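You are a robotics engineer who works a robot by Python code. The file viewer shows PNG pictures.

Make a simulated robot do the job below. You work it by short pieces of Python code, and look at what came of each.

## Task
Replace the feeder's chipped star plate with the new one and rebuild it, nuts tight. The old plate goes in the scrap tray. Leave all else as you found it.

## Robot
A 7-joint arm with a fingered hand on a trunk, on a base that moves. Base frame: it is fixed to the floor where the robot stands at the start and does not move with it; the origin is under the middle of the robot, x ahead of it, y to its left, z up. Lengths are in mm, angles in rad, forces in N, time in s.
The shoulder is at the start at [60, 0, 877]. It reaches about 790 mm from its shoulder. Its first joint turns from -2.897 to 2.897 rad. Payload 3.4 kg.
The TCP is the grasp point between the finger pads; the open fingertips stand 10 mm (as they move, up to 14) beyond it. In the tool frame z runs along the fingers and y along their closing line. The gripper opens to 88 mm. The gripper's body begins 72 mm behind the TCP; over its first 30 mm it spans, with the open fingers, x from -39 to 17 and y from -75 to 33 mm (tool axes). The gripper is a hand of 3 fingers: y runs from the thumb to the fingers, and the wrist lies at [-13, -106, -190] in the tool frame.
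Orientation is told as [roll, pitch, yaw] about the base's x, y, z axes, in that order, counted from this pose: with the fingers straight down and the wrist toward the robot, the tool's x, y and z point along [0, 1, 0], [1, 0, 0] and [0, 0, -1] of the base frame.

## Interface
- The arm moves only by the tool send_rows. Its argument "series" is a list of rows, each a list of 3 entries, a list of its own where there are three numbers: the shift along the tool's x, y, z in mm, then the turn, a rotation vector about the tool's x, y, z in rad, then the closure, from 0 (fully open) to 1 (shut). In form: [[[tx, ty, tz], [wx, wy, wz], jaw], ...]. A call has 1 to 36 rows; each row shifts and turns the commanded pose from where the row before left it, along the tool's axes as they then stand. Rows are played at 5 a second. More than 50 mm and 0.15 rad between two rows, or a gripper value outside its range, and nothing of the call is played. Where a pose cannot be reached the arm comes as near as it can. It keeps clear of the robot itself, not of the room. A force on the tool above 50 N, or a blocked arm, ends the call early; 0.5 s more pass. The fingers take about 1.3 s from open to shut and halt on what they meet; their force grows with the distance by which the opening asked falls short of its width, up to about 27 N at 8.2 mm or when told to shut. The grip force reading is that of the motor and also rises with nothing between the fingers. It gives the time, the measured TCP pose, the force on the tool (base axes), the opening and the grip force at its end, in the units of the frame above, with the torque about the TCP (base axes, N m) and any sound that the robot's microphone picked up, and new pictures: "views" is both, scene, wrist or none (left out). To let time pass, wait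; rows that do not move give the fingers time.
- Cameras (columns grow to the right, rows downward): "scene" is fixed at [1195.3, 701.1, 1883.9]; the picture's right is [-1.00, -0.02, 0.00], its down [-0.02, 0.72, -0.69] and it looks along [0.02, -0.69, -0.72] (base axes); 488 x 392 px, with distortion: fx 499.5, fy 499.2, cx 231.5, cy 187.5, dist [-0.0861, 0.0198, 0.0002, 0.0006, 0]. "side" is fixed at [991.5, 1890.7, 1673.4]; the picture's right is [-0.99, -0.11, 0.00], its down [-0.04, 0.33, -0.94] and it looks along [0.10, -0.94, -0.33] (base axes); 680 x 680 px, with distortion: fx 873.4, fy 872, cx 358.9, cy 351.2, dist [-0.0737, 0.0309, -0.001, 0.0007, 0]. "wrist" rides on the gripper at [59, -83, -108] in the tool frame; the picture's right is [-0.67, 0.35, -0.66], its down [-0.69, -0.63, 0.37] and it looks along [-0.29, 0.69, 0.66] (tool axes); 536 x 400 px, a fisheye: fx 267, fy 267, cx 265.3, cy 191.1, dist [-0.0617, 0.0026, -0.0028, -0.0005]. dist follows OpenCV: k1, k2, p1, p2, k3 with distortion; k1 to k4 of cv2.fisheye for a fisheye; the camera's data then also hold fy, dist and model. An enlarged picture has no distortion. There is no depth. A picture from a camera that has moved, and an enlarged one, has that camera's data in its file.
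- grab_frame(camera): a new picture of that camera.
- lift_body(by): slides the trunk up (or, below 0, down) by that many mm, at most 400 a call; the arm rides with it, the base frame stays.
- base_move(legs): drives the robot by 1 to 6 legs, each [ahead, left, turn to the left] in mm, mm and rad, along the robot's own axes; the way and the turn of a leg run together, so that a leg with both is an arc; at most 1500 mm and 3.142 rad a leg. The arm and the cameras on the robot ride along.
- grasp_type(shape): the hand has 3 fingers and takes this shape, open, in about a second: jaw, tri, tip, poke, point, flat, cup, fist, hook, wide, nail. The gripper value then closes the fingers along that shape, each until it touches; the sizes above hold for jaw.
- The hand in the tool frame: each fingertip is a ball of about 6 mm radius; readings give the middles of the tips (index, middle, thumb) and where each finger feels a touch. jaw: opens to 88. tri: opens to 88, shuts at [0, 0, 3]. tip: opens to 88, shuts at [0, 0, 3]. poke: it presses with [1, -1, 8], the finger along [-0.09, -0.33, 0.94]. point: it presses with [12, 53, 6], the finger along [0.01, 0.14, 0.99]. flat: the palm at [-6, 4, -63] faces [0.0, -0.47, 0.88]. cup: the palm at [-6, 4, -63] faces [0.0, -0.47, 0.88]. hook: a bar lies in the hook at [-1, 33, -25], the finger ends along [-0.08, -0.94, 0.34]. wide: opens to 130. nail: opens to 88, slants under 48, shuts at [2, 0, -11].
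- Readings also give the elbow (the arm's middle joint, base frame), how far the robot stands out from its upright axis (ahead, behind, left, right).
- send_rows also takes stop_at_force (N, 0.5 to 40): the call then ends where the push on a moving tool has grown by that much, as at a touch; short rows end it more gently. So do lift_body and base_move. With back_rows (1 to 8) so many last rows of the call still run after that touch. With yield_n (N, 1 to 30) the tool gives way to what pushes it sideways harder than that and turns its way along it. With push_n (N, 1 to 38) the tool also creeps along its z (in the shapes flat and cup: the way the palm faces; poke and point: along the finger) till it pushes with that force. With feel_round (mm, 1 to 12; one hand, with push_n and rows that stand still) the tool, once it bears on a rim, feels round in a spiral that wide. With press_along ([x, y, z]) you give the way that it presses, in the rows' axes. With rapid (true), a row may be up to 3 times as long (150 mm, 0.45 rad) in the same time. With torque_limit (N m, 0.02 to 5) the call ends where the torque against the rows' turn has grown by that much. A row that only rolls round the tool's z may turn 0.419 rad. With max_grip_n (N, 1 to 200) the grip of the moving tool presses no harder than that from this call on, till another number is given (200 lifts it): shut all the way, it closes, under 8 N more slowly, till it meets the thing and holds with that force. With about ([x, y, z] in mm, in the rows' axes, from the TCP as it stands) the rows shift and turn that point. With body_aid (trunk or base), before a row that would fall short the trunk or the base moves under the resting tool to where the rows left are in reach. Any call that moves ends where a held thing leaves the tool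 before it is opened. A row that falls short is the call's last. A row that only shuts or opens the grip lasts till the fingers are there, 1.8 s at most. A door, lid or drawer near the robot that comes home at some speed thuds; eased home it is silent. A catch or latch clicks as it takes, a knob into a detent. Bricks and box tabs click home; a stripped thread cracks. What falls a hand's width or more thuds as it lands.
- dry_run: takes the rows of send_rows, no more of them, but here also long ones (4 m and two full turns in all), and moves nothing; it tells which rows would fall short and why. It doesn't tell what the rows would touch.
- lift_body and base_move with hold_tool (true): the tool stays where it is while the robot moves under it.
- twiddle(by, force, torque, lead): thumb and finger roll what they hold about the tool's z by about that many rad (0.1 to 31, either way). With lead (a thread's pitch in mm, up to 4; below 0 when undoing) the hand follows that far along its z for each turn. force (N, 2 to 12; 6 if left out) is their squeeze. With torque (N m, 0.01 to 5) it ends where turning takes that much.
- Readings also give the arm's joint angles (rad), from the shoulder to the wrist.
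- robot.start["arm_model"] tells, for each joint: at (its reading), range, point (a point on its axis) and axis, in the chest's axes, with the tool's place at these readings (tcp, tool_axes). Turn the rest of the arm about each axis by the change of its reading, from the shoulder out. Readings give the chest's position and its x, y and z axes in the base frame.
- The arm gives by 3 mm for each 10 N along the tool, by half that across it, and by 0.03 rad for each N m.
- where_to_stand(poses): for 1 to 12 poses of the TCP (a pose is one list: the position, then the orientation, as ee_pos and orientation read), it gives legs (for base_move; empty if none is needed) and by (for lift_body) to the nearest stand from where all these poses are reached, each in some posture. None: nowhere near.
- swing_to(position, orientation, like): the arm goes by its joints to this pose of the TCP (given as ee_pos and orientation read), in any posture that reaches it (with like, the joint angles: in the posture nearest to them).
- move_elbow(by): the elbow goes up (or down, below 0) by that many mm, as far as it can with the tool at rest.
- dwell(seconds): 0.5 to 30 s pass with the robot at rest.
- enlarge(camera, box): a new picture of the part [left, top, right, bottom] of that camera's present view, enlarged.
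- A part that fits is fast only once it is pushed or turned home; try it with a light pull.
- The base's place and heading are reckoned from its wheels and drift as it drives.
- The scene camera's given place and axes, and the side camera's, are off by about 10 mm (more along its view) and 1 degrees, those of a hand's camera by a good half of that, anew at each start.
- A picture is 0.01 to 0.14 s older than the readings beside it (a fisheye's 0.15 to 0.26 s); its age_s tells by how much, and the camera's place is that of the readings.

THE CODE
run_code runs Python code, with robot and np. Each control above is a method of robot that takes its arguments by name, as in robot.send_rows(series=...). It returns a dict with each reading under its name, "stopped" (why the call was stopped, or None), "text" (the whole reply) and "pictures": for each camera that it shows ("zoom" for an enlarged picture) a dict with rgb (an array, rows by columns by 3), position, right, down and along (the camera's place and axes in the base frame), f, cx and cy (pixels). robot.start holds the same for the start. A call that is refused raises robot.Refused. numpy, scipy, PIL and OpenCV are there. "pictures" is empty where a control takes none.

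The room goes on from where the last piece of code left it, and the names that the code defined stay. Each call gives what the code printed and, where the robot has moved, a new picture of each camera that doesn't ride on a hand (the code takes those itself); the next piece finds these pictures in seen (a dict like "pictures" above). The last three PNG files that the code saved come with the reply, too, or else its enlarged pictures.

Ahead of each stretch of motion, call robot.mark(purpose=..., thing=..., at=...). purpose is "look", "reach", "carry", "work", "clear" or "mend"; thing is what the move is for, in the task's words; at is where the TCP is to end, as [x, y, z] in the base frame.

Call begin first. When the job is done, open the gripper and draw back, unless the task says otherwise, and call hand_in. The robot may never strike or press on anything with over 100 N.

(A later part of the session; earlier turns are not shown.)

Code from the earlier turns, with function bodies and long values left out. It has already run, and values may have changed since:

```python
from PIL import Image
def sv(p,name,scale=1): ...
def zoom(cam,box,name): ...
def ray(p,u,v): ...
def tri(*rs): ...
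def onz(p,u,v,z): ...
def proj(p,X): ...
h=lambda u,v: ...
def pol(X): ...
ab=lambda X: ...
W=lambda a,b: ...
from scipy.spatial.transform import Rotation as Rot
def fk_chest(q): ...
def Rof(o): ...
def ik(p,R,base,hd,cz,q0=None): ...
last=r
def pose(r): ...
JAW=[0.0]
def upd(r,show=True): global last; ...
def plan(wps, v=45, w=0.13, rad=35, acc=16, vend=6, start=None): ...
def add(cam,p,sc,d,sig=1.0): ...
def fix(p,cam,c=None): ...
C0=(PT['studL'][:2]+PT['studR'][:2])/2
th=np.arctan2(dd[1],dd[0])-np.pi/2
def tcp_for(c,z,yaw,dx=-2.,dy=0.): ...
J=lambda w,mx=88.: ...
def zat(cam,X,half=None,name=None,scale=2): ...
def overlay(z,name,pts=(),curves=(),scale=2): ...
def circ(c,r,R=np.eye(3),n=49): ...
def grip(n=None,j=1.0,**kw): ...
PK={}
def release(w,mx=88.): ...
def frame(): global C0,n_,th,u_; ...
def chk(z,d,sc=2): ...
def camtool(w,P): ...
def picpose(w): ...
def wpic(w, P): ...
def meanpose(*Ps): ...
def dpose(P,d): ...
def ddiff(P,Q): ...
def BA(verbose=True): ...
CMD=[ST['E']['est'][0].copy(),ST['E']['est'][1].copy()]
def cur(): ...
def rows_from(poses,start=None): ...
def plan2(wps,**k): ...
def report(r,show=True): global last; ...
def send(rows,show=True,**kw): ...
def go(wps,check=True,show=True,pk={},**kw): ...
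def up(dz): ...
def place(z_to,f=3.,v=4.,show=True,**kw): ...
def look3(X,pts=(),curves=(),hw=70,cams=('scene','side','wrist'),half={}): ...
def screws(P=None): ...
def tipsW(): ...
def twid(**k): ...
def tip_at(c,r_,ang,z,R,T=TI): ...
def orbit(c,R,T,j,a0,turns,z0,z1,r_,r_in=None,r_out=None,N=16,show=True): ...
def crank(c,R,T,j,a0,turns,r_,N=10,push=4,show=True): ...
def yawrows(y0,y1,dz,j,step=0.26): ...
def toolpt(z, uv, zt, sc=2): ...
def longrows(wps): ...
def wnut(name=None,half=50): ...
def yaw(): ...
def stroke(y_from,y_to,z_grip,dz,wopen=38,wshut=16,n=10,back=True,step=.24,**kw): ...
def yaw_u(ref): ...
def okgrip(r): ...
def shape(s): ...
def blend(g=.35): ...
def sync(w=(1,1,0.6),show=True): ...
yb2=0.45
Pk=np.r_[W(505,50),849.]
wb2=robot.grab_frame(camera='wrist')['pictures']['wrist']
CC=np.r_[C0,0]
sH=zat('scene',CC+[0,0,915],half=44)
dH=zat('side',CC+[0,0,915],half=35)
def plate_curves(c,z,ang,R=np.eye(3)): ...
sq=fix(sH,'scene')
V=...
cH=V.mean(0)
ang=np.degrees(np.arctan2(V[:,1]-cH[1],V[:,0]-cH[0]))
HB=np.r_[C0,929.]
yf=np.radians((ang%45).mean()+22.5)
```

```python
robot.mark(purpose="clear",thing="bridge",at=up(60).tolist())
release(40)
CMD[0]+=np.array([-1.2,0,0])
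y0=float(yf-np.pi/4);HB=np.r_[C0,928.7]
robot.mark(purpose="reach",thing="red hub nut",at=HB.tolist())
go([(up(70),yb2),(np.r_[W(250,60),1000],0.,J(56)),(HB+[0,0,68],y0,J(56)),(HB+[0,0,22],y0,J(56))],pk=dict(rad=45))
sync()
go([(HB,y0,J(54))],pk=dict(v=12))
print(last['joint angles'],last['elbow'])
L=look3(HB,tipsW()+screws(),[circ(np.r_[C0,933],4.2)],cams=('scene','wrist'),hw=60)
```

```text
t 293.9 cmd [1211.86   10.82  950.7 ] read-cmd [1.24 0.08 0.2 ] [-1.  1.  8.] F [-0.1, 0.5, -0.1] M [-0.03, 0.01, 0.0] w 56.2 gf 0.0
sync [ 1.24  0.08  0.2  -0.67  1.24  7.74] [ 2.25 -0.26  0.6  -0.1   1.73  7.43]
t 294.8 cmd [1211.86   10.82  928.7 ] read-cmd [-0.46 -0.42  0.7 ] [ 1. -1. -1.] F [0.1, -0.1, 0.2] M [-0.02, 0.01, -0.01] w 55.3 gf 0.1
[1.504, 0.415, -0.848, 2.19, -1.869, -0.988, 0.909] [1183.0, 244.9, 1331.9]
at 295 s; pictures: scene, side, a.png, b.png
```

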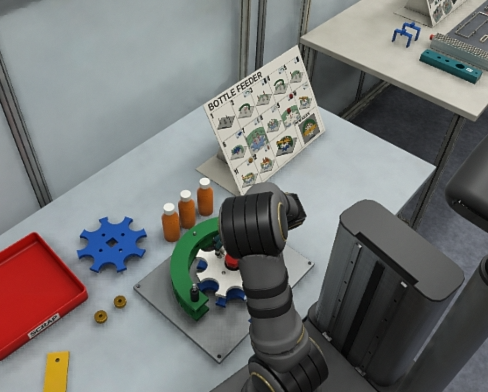

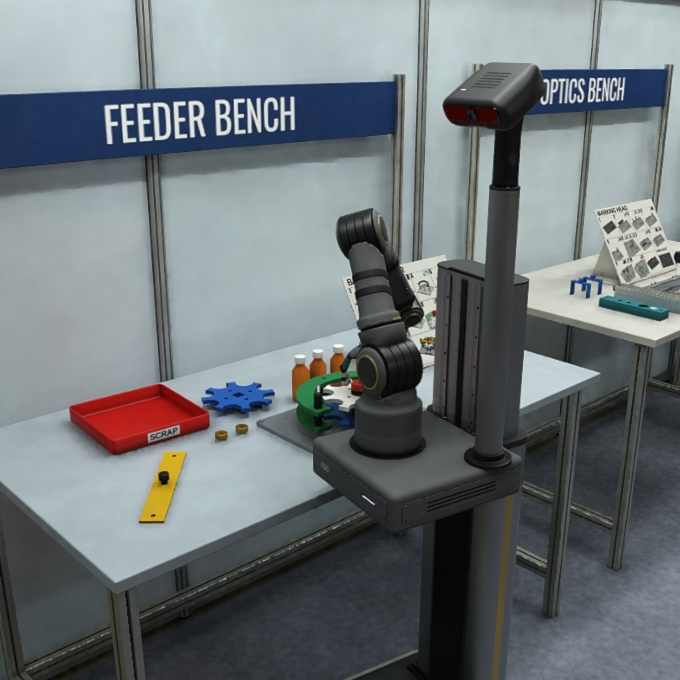

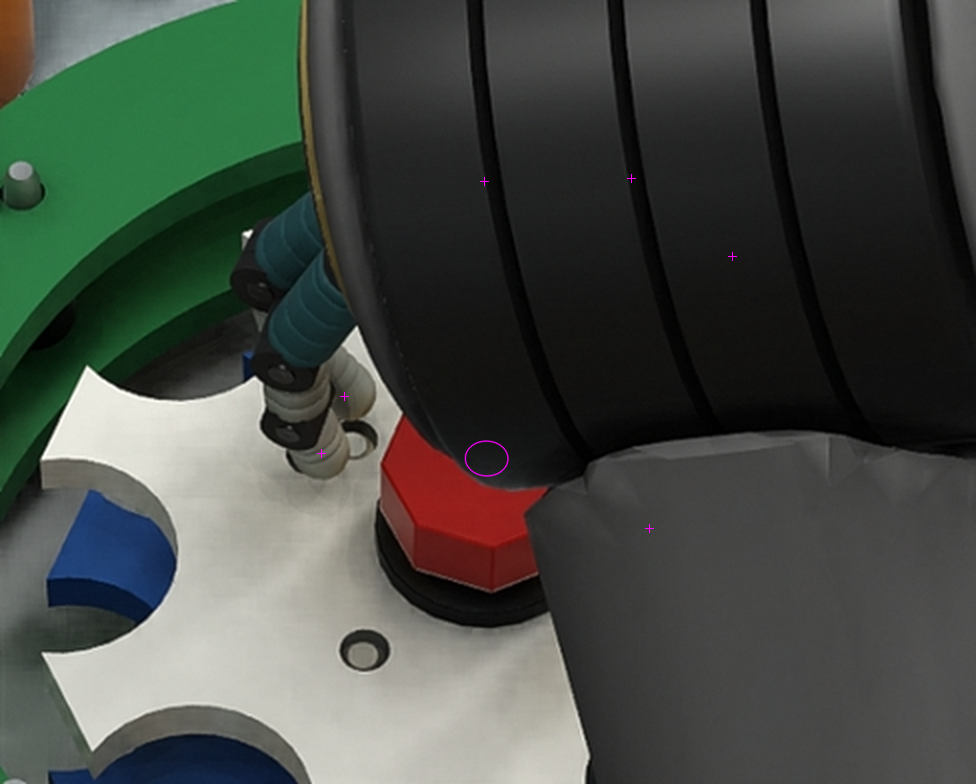

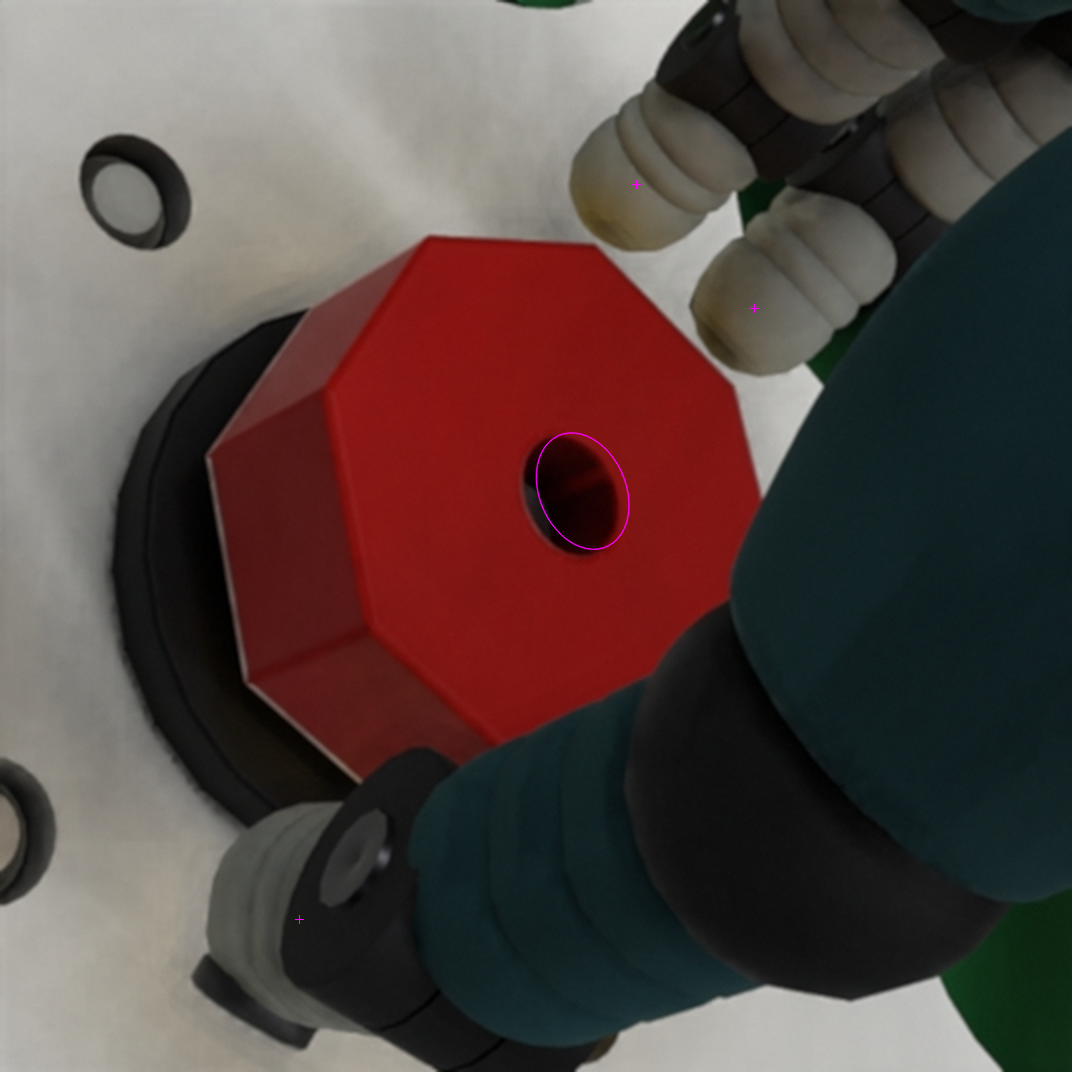

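```python
robot.mark(purpose="work",thing="red hub nut",at=(HB+[0,0,6]).tolist())
go([(HB+[0,0,-.8],y0,J(46))],show=False)
grip(14,J(24))
w0=wnut('a.png')
for i in range(7):
    r=send([[[0,0,0],[0,0,-0.05],JAW[0]]],False);print(r['orientation'][2],r['moment'],r['ft_force'],r['fingertips'],r['gripper_force'])
    if i>2 and abs(r['moment'][2])<0.06: break
    if abs(r['moment'][2])>0.6: break
w1=wnut('b.png')
L=look3(HB,[],plate_curves(C0,905.5,th),cams=('wrist',),hw=130);Image.open('a.png').save('c.png');sv(w0,'a.png');sv(w1,'b.png')
```

```text
t 297.1 cmd [1211.86   10.82  927.9 ] read-cmd [-0.66 -2.12  0.4 ] [-1.  1. -2.] F [-0.6, 1.0, 0.2] M [0.04, 0.0, -0.03] w 33.2 gf 14.4
    mean force: [-0.56, 0.19, -0.13] | touch: [[4.9, 19.9, 3.1], [-6.8, 18.8, 3.0], [-0.4, -19.4, 1.8]]
   tips [[5.3, 23.6, 2.9], [-10.6, 22.7, 3.7], [-0.3, -23.3, 1.9]]
-0.249 [-0.02, -0.02, -0.13] [-1.1, -2.2, 1.4] [[5.3, 23.6, 2.9], [-10.6, 22.7, 3.7], [0.0, -22.0, 1.6]] 13.8
-0.2 [-0.03, -0.04, -0.19] [-0.9, -2.7, 0.1] [[5.3, 23.6, 2.9], [-10.0, 22.5, 3.5], [2.0, -23.0, 2.2]] 14.1
-0.159 [-0.01, -0.01, -0.29] [-0.4, -1.9, 0.7] [[4.6, 23.6, 3.1], [-10.0, 22.5, 3.5], [3.0, -23.1, 2.2]] 14.3
-0.105 [-0.03, -0.01, -0.24] [-0.6, -1.9, 1.1] [[4.6, 23.6, 3.1], [-10.0, 22.5, 3.5], [2.6, -23.3, 1.8]] 13.3
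-0.051 [-0.05, -0.02, -0.29] [1.4, -0.4, 2.0] [[4.6, 23.6, 3.1], [-8.9, 23.2, 3.0], [0.2, -23.3, 1.4]] 14.0
-0.002 [0.0, -0.05, -0.23] [1.6, 0.8, 1.9] [[4.8, 23.0, 3.6], [-8.9, 23.2, 3.0], [-0.1, -22.8, 1.8]] 13.5
0.045 [0.07, -0.09, -0.13] [0.2, 1.5, 0.6] [[4.8, 23.0, 3.6], [-8.9, 23.2, 3.0], [-2.5, -24.0, 2.3]] 13.4
at 302 s; pictures: scene, side, c.png, a.png, b.png
```

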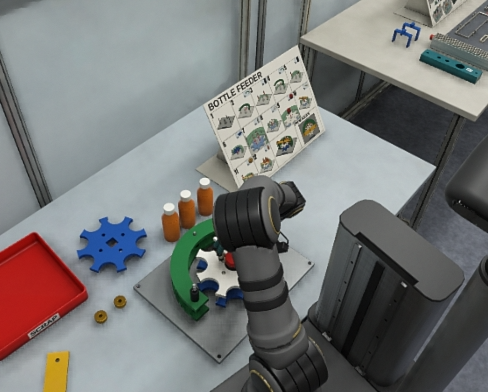

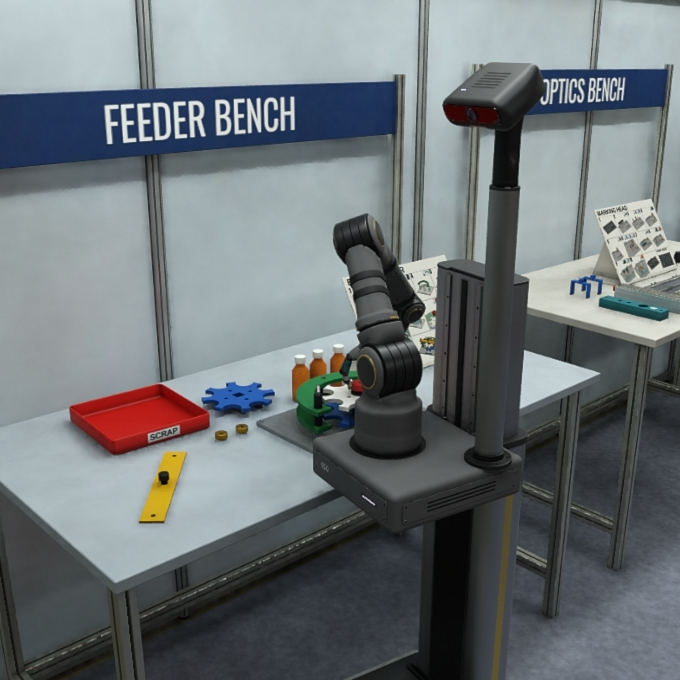

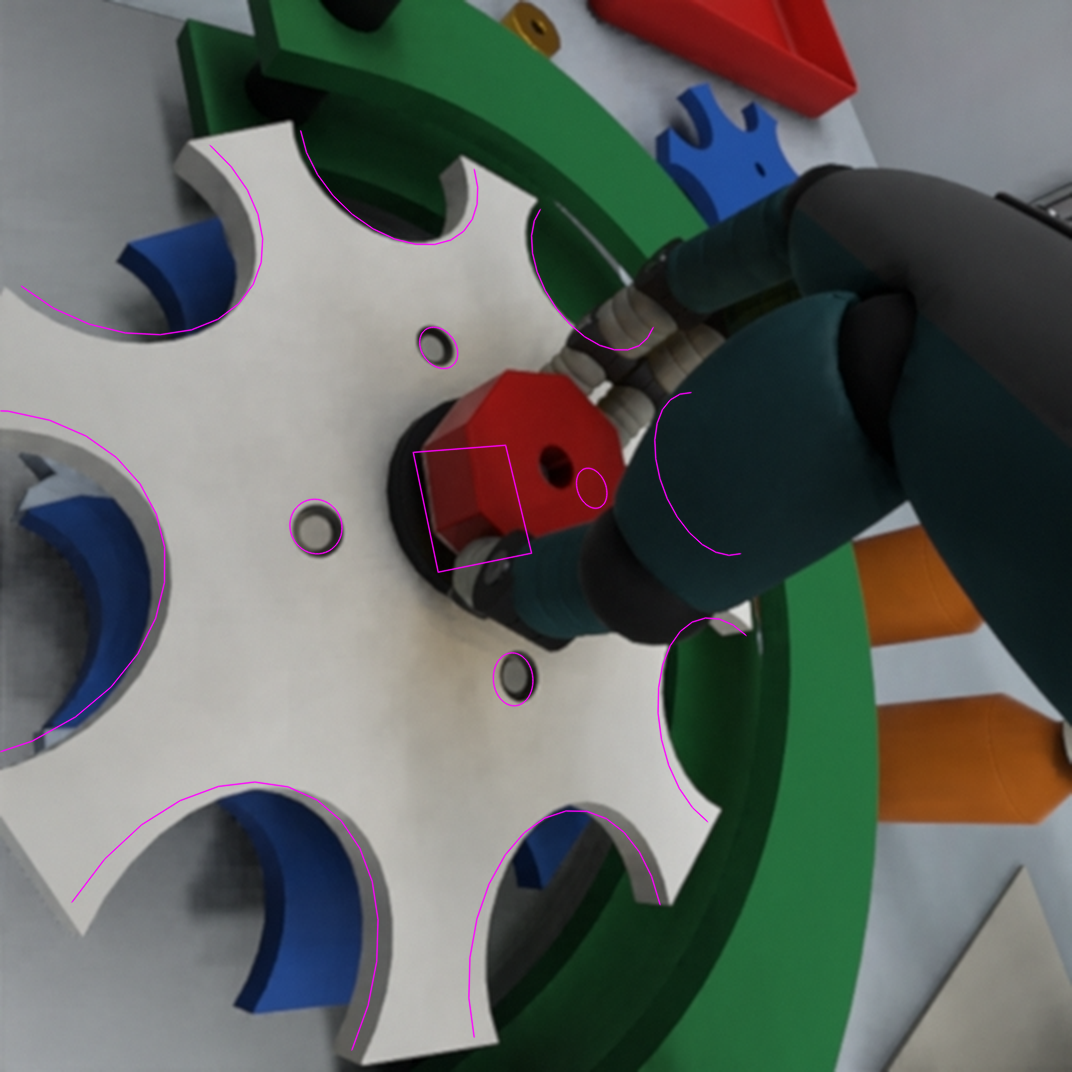

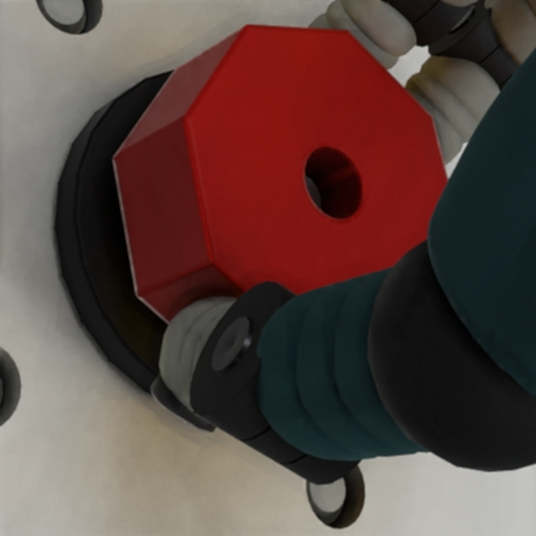

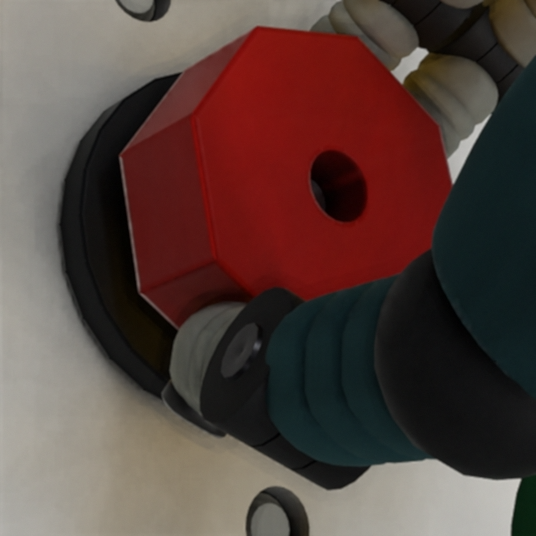

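```python
y1=y0+np.pi
r=send(yawrows(yaw(),y1,0.5,JAW[0],step=.24));print(last['joint angles'],last['elbow'],last['trunk travel left (down, up)'])
zg=928.6
if okgrip2:=(not r['stopped'] and 'leant' not in r['text']):
    r=stroke(y0,y1,zg,0.6,wopen=52,wshut=24,n=12,step=.26)
wnut('a.png');print(last['joint angles'],last['fingertips'])
```

```text
t 304.6 cmd [1211.86   10.82  928.4 ] read-cmd [-0.26  0.38  0.8 ] [-3. -4.  3.] F [1.2, 2.8, 1.5] M [-0.01, 0.0, -0.03] w 33.1 gf 13.9
    touch: [[5.2, 19.0, 3.0], [-7.5, 20.7, 2.6], [-1.1, -19.4, 2.5]]
[0.88, 0.969, -1.162, 1.789, -2.801, -1.29, -1.175] [1326.5, 284.2, 1240.1] [-576.0, 14.0]
t 312.8 z 929.2 e [-0.56 -0.22 -1.4 ] F [1.7, 1.8, 0.6] M -0.03 w 32.1 gf 12.1 tips [4.6, 22.4, 1.8] [0.4, -23.9, 1.5] elb 1273.6 trunk 14.0 
[0.801, 1.185, -1.351, 1.787, -2.573, -1.381, -1.351] [[4.6, 22.4, 1.8], [-10.1, 22.3, 2.9], [0.4, -23.9, 1.5]]
at 313 s; pictures: scene, side, a.png
```

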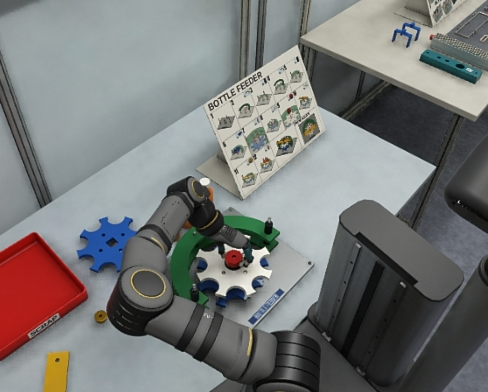

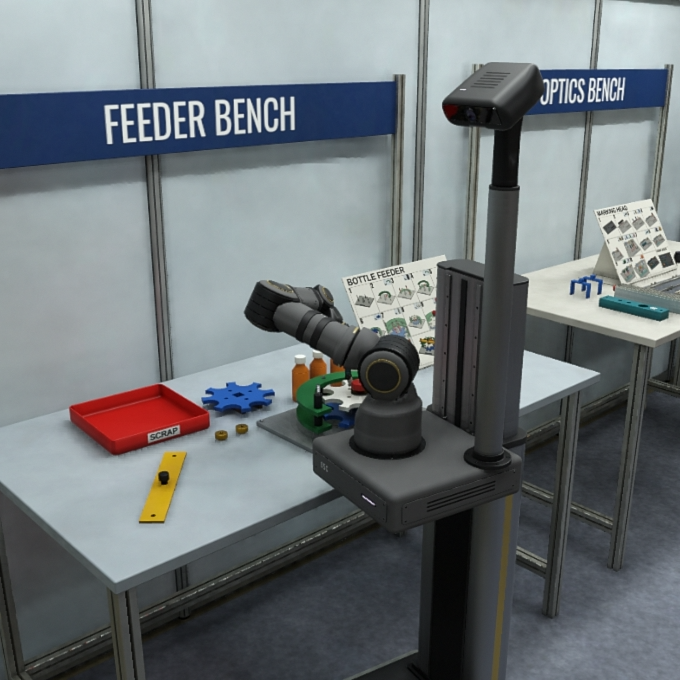

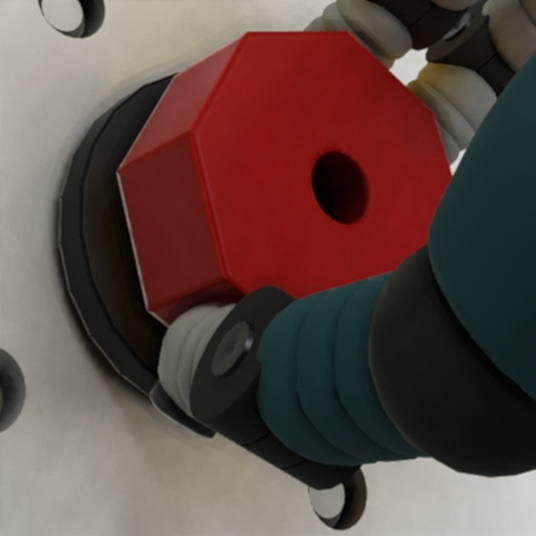

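```python
def okg(r): return not r['stopped'] and np.hypot(*r['ft_force'][:2])<10 and 'leant' not in r['text'] and r['elbow'][2]>1090 and r['gripper_width']>28
zg=929.5
for k in range(3,11):
    pull=k>=8
    r=stroke(y0,y1,zg,3.0 if pull else 0.65,wopen=52,wshut=24,n=12,step=.26);zg+=0.63;print('   k',k,r['elbow'])
    if not okg(r): print('check');break
    if pull and r['ft_force'][2]>-1.8: print('free?');break
wnut('a.png');dH=zat('side',CC+[0,0,925],half=35);overlay(dH,'b.png',[],[circ(CC+[0,0,z],21) for z in (932.5,937.5)],scale=1)
```

```text
t 320.9 z 930.1 e [ 1.34 -0.12 -0.05] F [0.5, -0.2, -1.0] M -0.03 w 32.4 gf 12.2 tips [4.4, 23.6, 3.0] [-0.6, -23.0, 2.1] elb 1279.4 trunk 14.0 
   k 3 [1356.7, 294.4, 1187.8]
t 328.9 z 930.8 e [ 0.74  0.08 -2.48] F [0.5, 1.9, -1.1] M -0.03 w 32.2 gf 11.4 tips [5.2, 22.8, 3.2] [-1.4, -23.3, 2.4] elb 1278.8 trunk 14.0 
   k 4 [1358.1, 295.9, 1192.3]
t 337.0 z 931.4 e [-1.36  0.08 -1.51] F [1.8, -0.6, 1.6] M -0.01 w 33.6 gf 11.6 tips [6.5, 22.5, 3.0] [0.0, -23.8, 1.8] elb 1277.7 trunk 14.0 
   k 5 [1355.6, 293.3, 1198.4]
t 345.2 z 932.0 e [-0.76  0.38 -1.24] F [1.3, 3.6, -0.2] M -0.03 w 32.6 gf 12.0 tips [5.3, 22.3, 3.4] [-1.0, -23.1, 1.4] elb 1279.4 trunk 14.0 
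   k 6 [1353.0, 294.0, 1195.7]
t 353.2 z 932.7 e [-0.16  1.38 -0.77] F [1.3, 3.4, -0.9] M -0.04 w 32.2 gf 11.7 tips [6.2, 21.6, 3.3] [-0.4, -23.9, 1.8] elb 1281.9 trunk 14.0 
   k 7 [1353.4, 294.3, 1193.9]
t 361.3 z 935.6 e [ 1.44 -0.22 -0.05] F [-0.8, 0.5, 0.9] M -0.01 w 31.9 gf 11.4 tips [5.7, 23.5, 3.9] [-1.4, -23.4, 1.7] elb 1280.7 trunk 14.0 
   k 8 [1353.9, 291.6, 1196.3]
free?
at 361 s; pictures: scene, side, a.png, b.png
```

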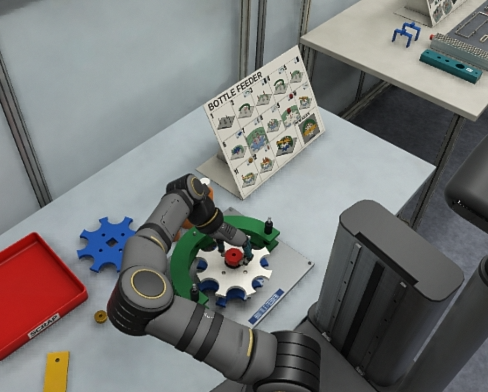

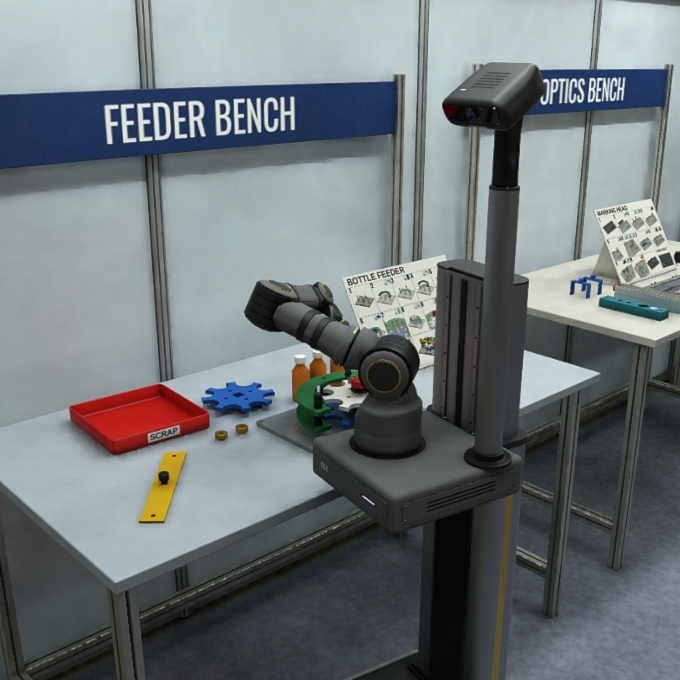

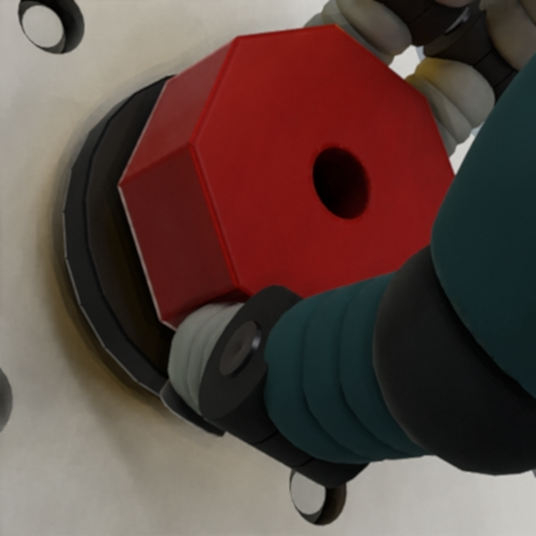

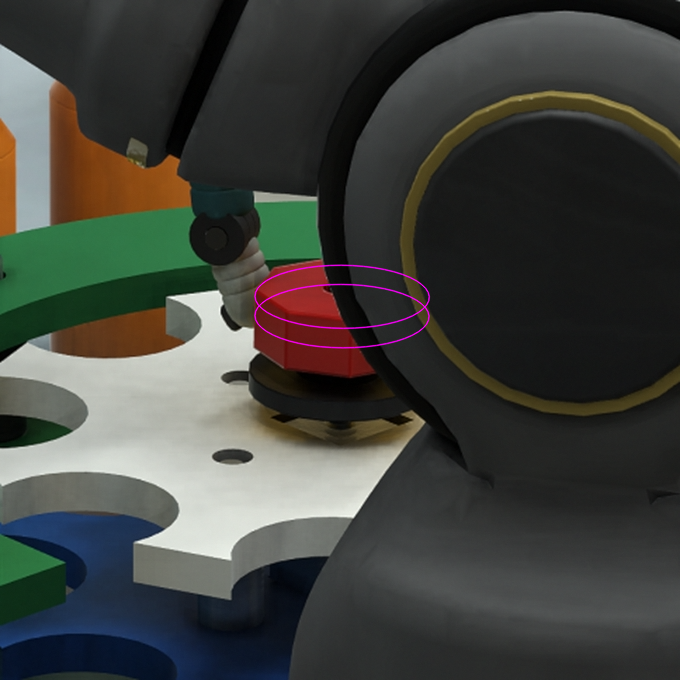

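```python
Pk=np.r_[W(234,88),845.]
robot.mark(purpose="carry",thing="red hub nut",at=Pk.tolist())
r=place(960,f=4.5,v=5)
assert not r['stopped']
yh=-0.2
go([(up(45),2.5),(np.r_[W(120,60),1008],1.4),(np.r_[Pk[:2],990],0.35),(Pk+[0,0,60],yh),(Pk+[0,0,7],yh)],pk=dict(w=.148,rad=35))
place(838,f=2.5,v=2)
PK['hub']=cur();print(last['elbow'],last['joint angles'])
sH=zat('scene',CC+[0,0,905],half=44);overlay(sH,'a.png',[CC+[0,0,928]],plate_curves(C0,905.5,th))
dH=zat('side',Pk,half=56,name='b.png',scale=1)
```

```text
t 363.6 cmd [1211.86   10.82  960.  ] read-cmd [-0.16 -1.92 -1.2 ] [-3.  1. -3.] F [0.2, 0.5, -0.4] M [0.01, -0.02, -0.01] w 31.9 gf 12.2
    touch: [[5.1, 18.8, 3.8], [-6.3, 18.9, 3.4], [0.8, -19.6, 2.8]]
t 369.2 cmd [1429.41  134.01  852.  ] read-cmd [-2.41  0.09 -2.2 ] [-0. -2. -3.] F [0.3, -0.2, -0.8] M [-0.02, 0.0, 0.02] w 31.3 gf 12.7
    touch: [[4.5, 18.8, 2.9], [-7.1, 19.4, 2.4], [0.2, -19.5, 3.9]]
t 371.3 cmd [1429.41  134.01  841.81] read-cmd [-0.51 -1.31 -0.01] [-0. -2. -3.] F [0.3, 0.8, -0.8] M [-0.02, -0.02, 0.0] w 31.9 gf 12.3
    touch: [[5.4, 20.1, 2.5], [-6.9, 20.3, 3.9], [1.1, -18.3, 2.2]] | stopped in row 8: the force on the tool changed by as much as was asked; the commanded pose now lies on the row's line, as far along as the tool got
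[1332.2, 363.3, 1252.0] [0.52, 0.885, -0.986, 2.281, -1.028, -0.935, 0.997]
at 371 s; pictures: scene, side, a.png, b.png
```

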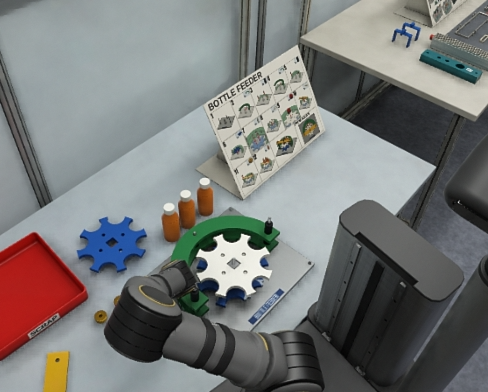

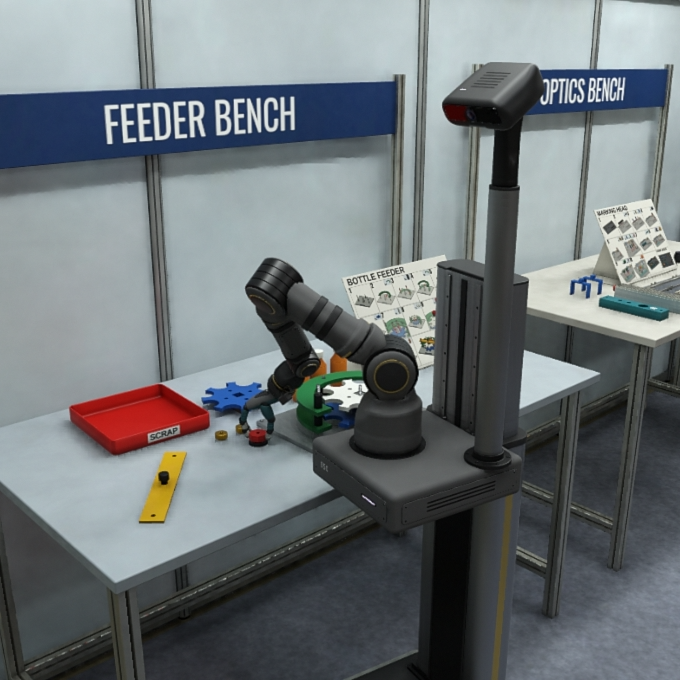

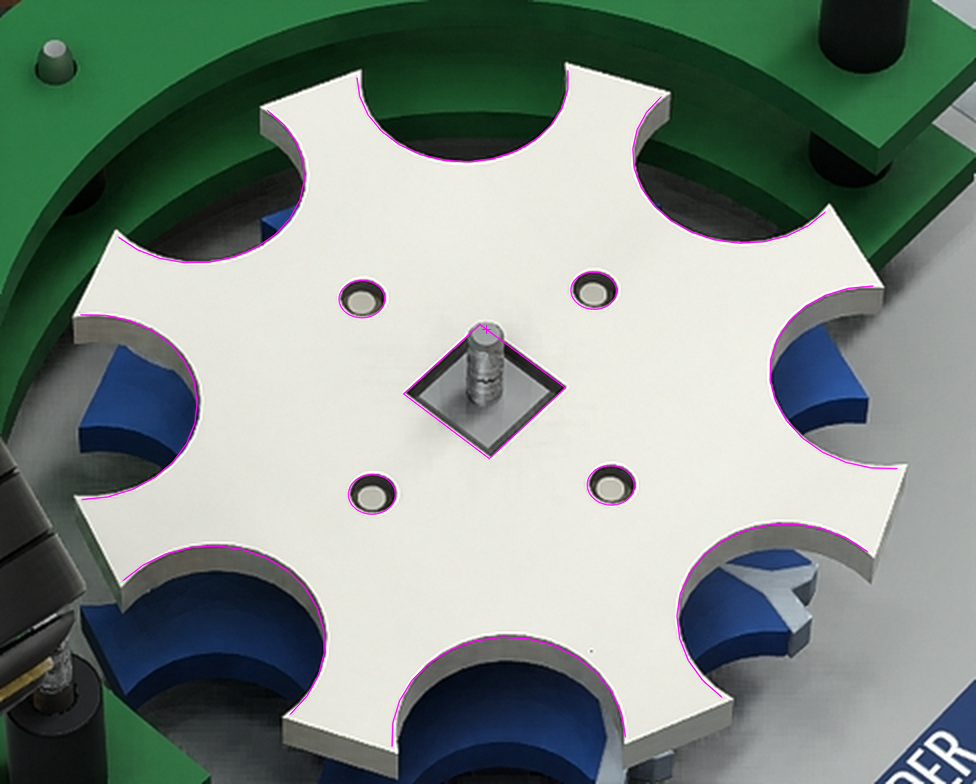

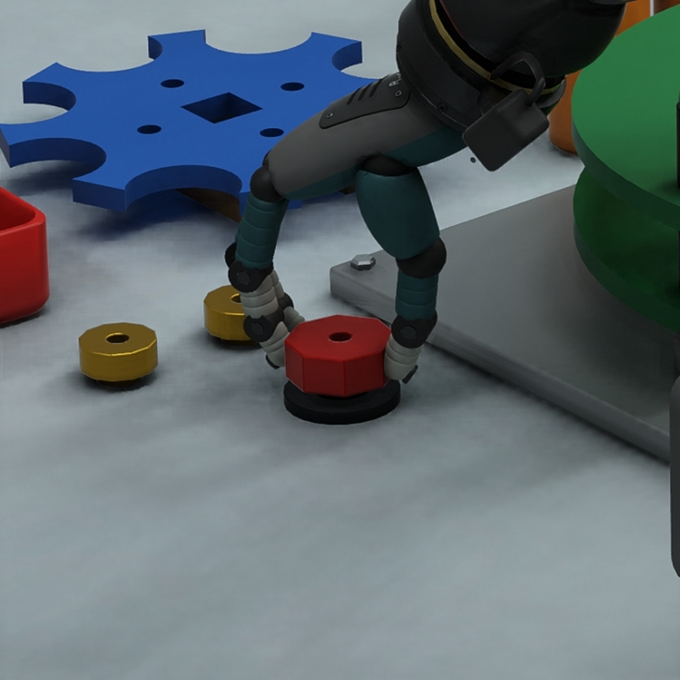

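```python
robot.mark(purpose="clear",thing="red hub nut",at=up(60).tolist())
PK['hub_read']=pose(last)
release(54)
CMD[0]+=np.array([-0.8,-0.6,0])
yW=th+np.pi/4
robot.mark(purpose="reach",thing="white star plate",at=[*C0,892])
go([(up(70),yh),(np.r_[W(215,80),985],0.),(np.r_[W(120,45),1005],yW)],pk=dict(rad=35))
shape('wide');r=report(robot.dwell(seconds=0.5));print(r['fingertips'],r['joint angles'])
L=look3(up(10),tipsW()+screws(),cams=('scene','side','wrist'),hw=130,half={'scene':50})
```

```text
t 375.6 cmd [1323.32   74.08 1005.  ] read-cmd [-1.42 -0.98 -1.4 ] [-2. -3. -9.] F [-0.2, -0.2, 0.2] M [0.0, 0.0, -0.03] w 55.1 gf 0.1
shape wide 127.6 [[6.0, 69.5, -11.8], [-8.5, 68.3, -9.3], [-0.7, -69.7, -12.0]]
t 377.0 cmd [1323.32   74.08 1005.  ] read-cmd [-1.32 -1.08 -1.4 ] [-2. -3. -9.] F [0.0, 0.1, 0.2] M [0.01, 0.05, 0.02] w 130.0 gf 0.0
    mean force: [0.04, 0.12, 0.34]
[[6.0, 69.5, -11.8], [-10.6, 71.4, -12.4], [-0.1, -71.6, -12.7]] [0.604, 0.457, -1.48, 2.169, -1.918, -1.239, 1.056]
at 377 s; pictures: scene, side, a.png, b.png, c.png
```

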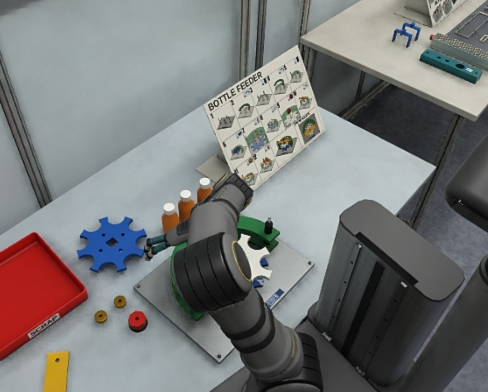

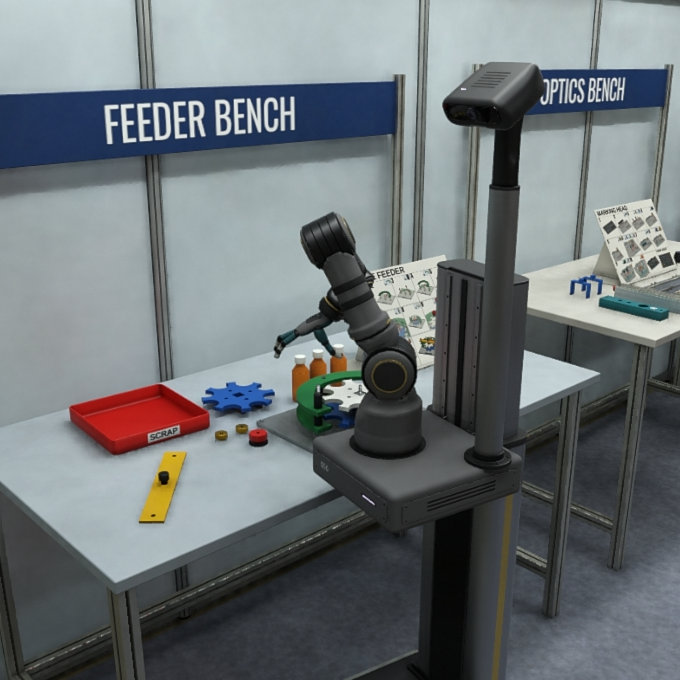

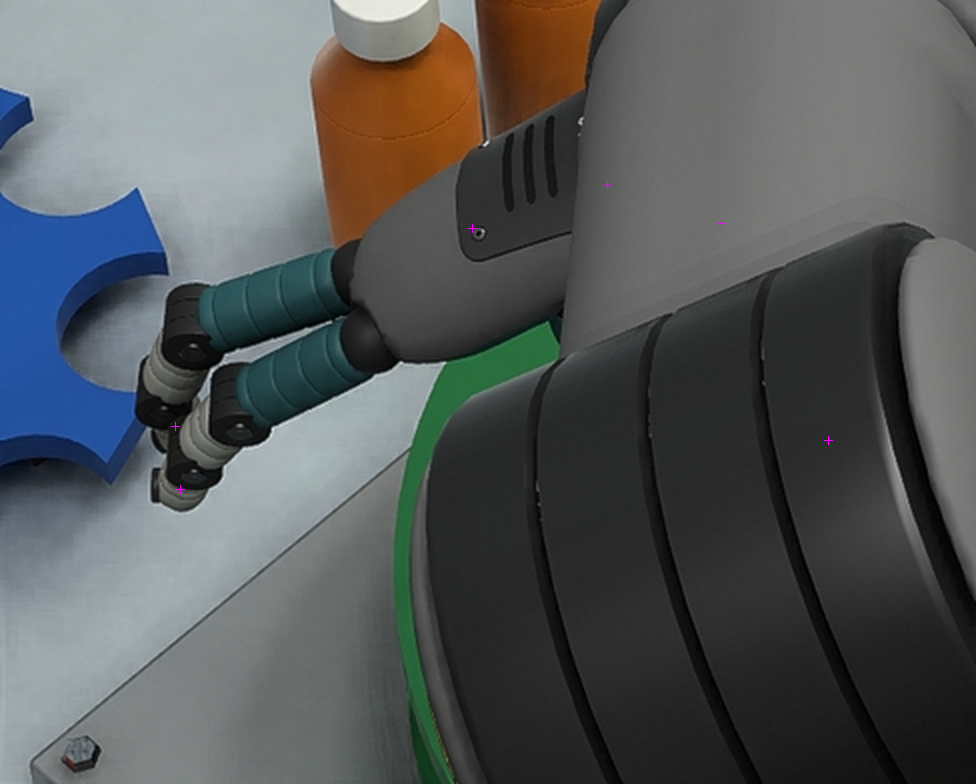

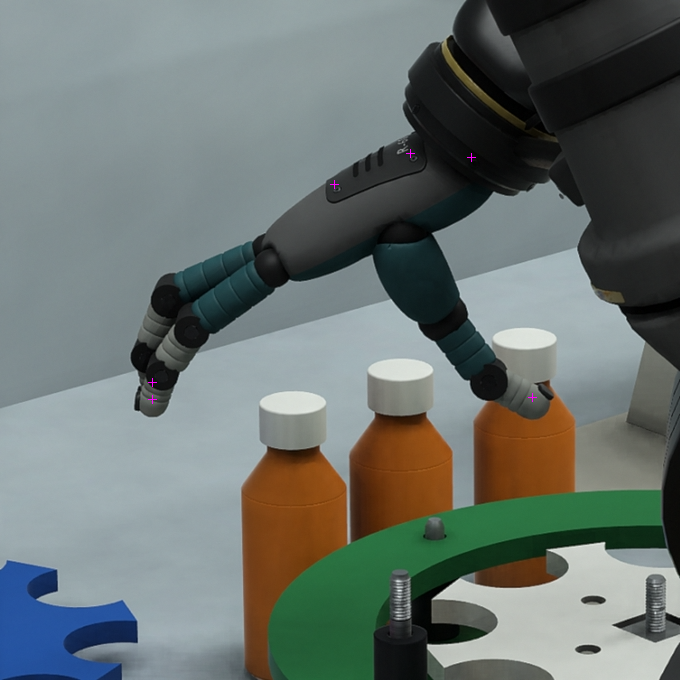

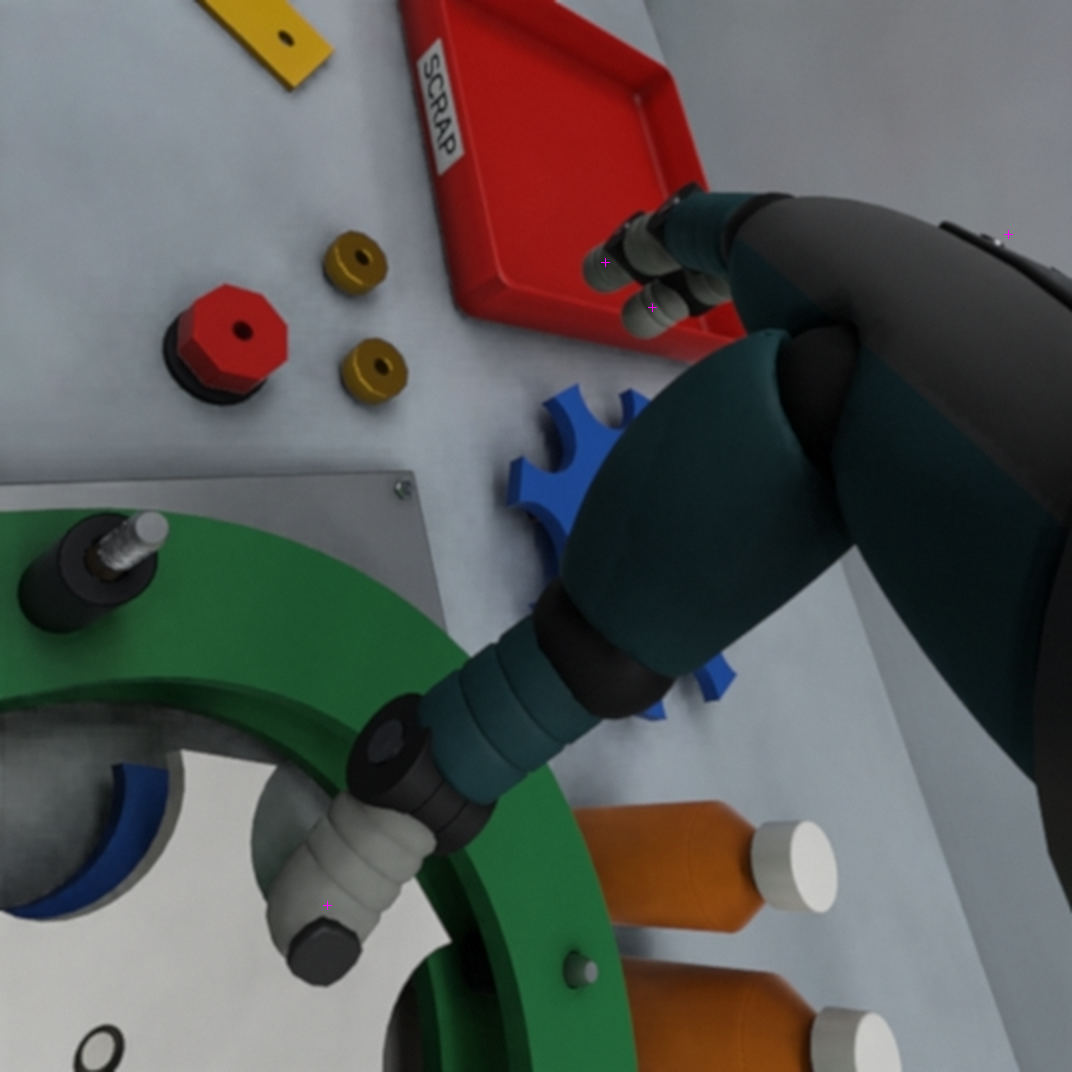

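```python
shape('jaw');blend(.6)
GO=np.array([60.8-1.0,0,0])   # plate centre in the tool frame
def tcp_plate(c,z,yw_,g=GO): return np.array([c[0],c[1],z])-Rof([0,0,yw_])@np.array([g[0],g[1],0])
PW=tcp_plate(C0,905.3,yW)
robot.mark(purpose="reach",thing="white star plate",at=PW.tolist())
go([(PW+[0,0,85],yW,0.),(PW+[0,0,22],yW,0.)],pk=dict(rad=35))
sync();print(last['joint angles'],last['elbow'])
L=look3(np.r_[C0,905]+Rof([0,0,yW])@np.array([-25,0,0]),tipsW()+screws(),plate_curves(C0,905.5,th),cams=('scene','wrist'),hw=120,half={'scene':55})
```

```text
shape jaw 86.0 [[5.0, 50.3, 2.3], [-8.8, 51.0, 2.6], [1.7, -52.8, 1.3]]
t 380.1 cmd [1217.21  -48.74  927.3 ] read-cmd [3.19 0.94 0.7 ] [ 2. -3. -1.] F [-0.8, 0.9, -0.4] M [0.0, 0.02, 0.04] w 80.6 gf 0.1
sync [ 3.19  0.94  0.7   2.26 -2.81 -0.53] [ 2.19  2.56  0.63 -0.26 -2.4  -0.31]
[1.491, 0.885, -1.025, 1.738, -1.772, -1.491, 0.754] [1243.8, 181.5, 1251.9]
at 381 s; pictures: scene, side, a.png, b.png
```

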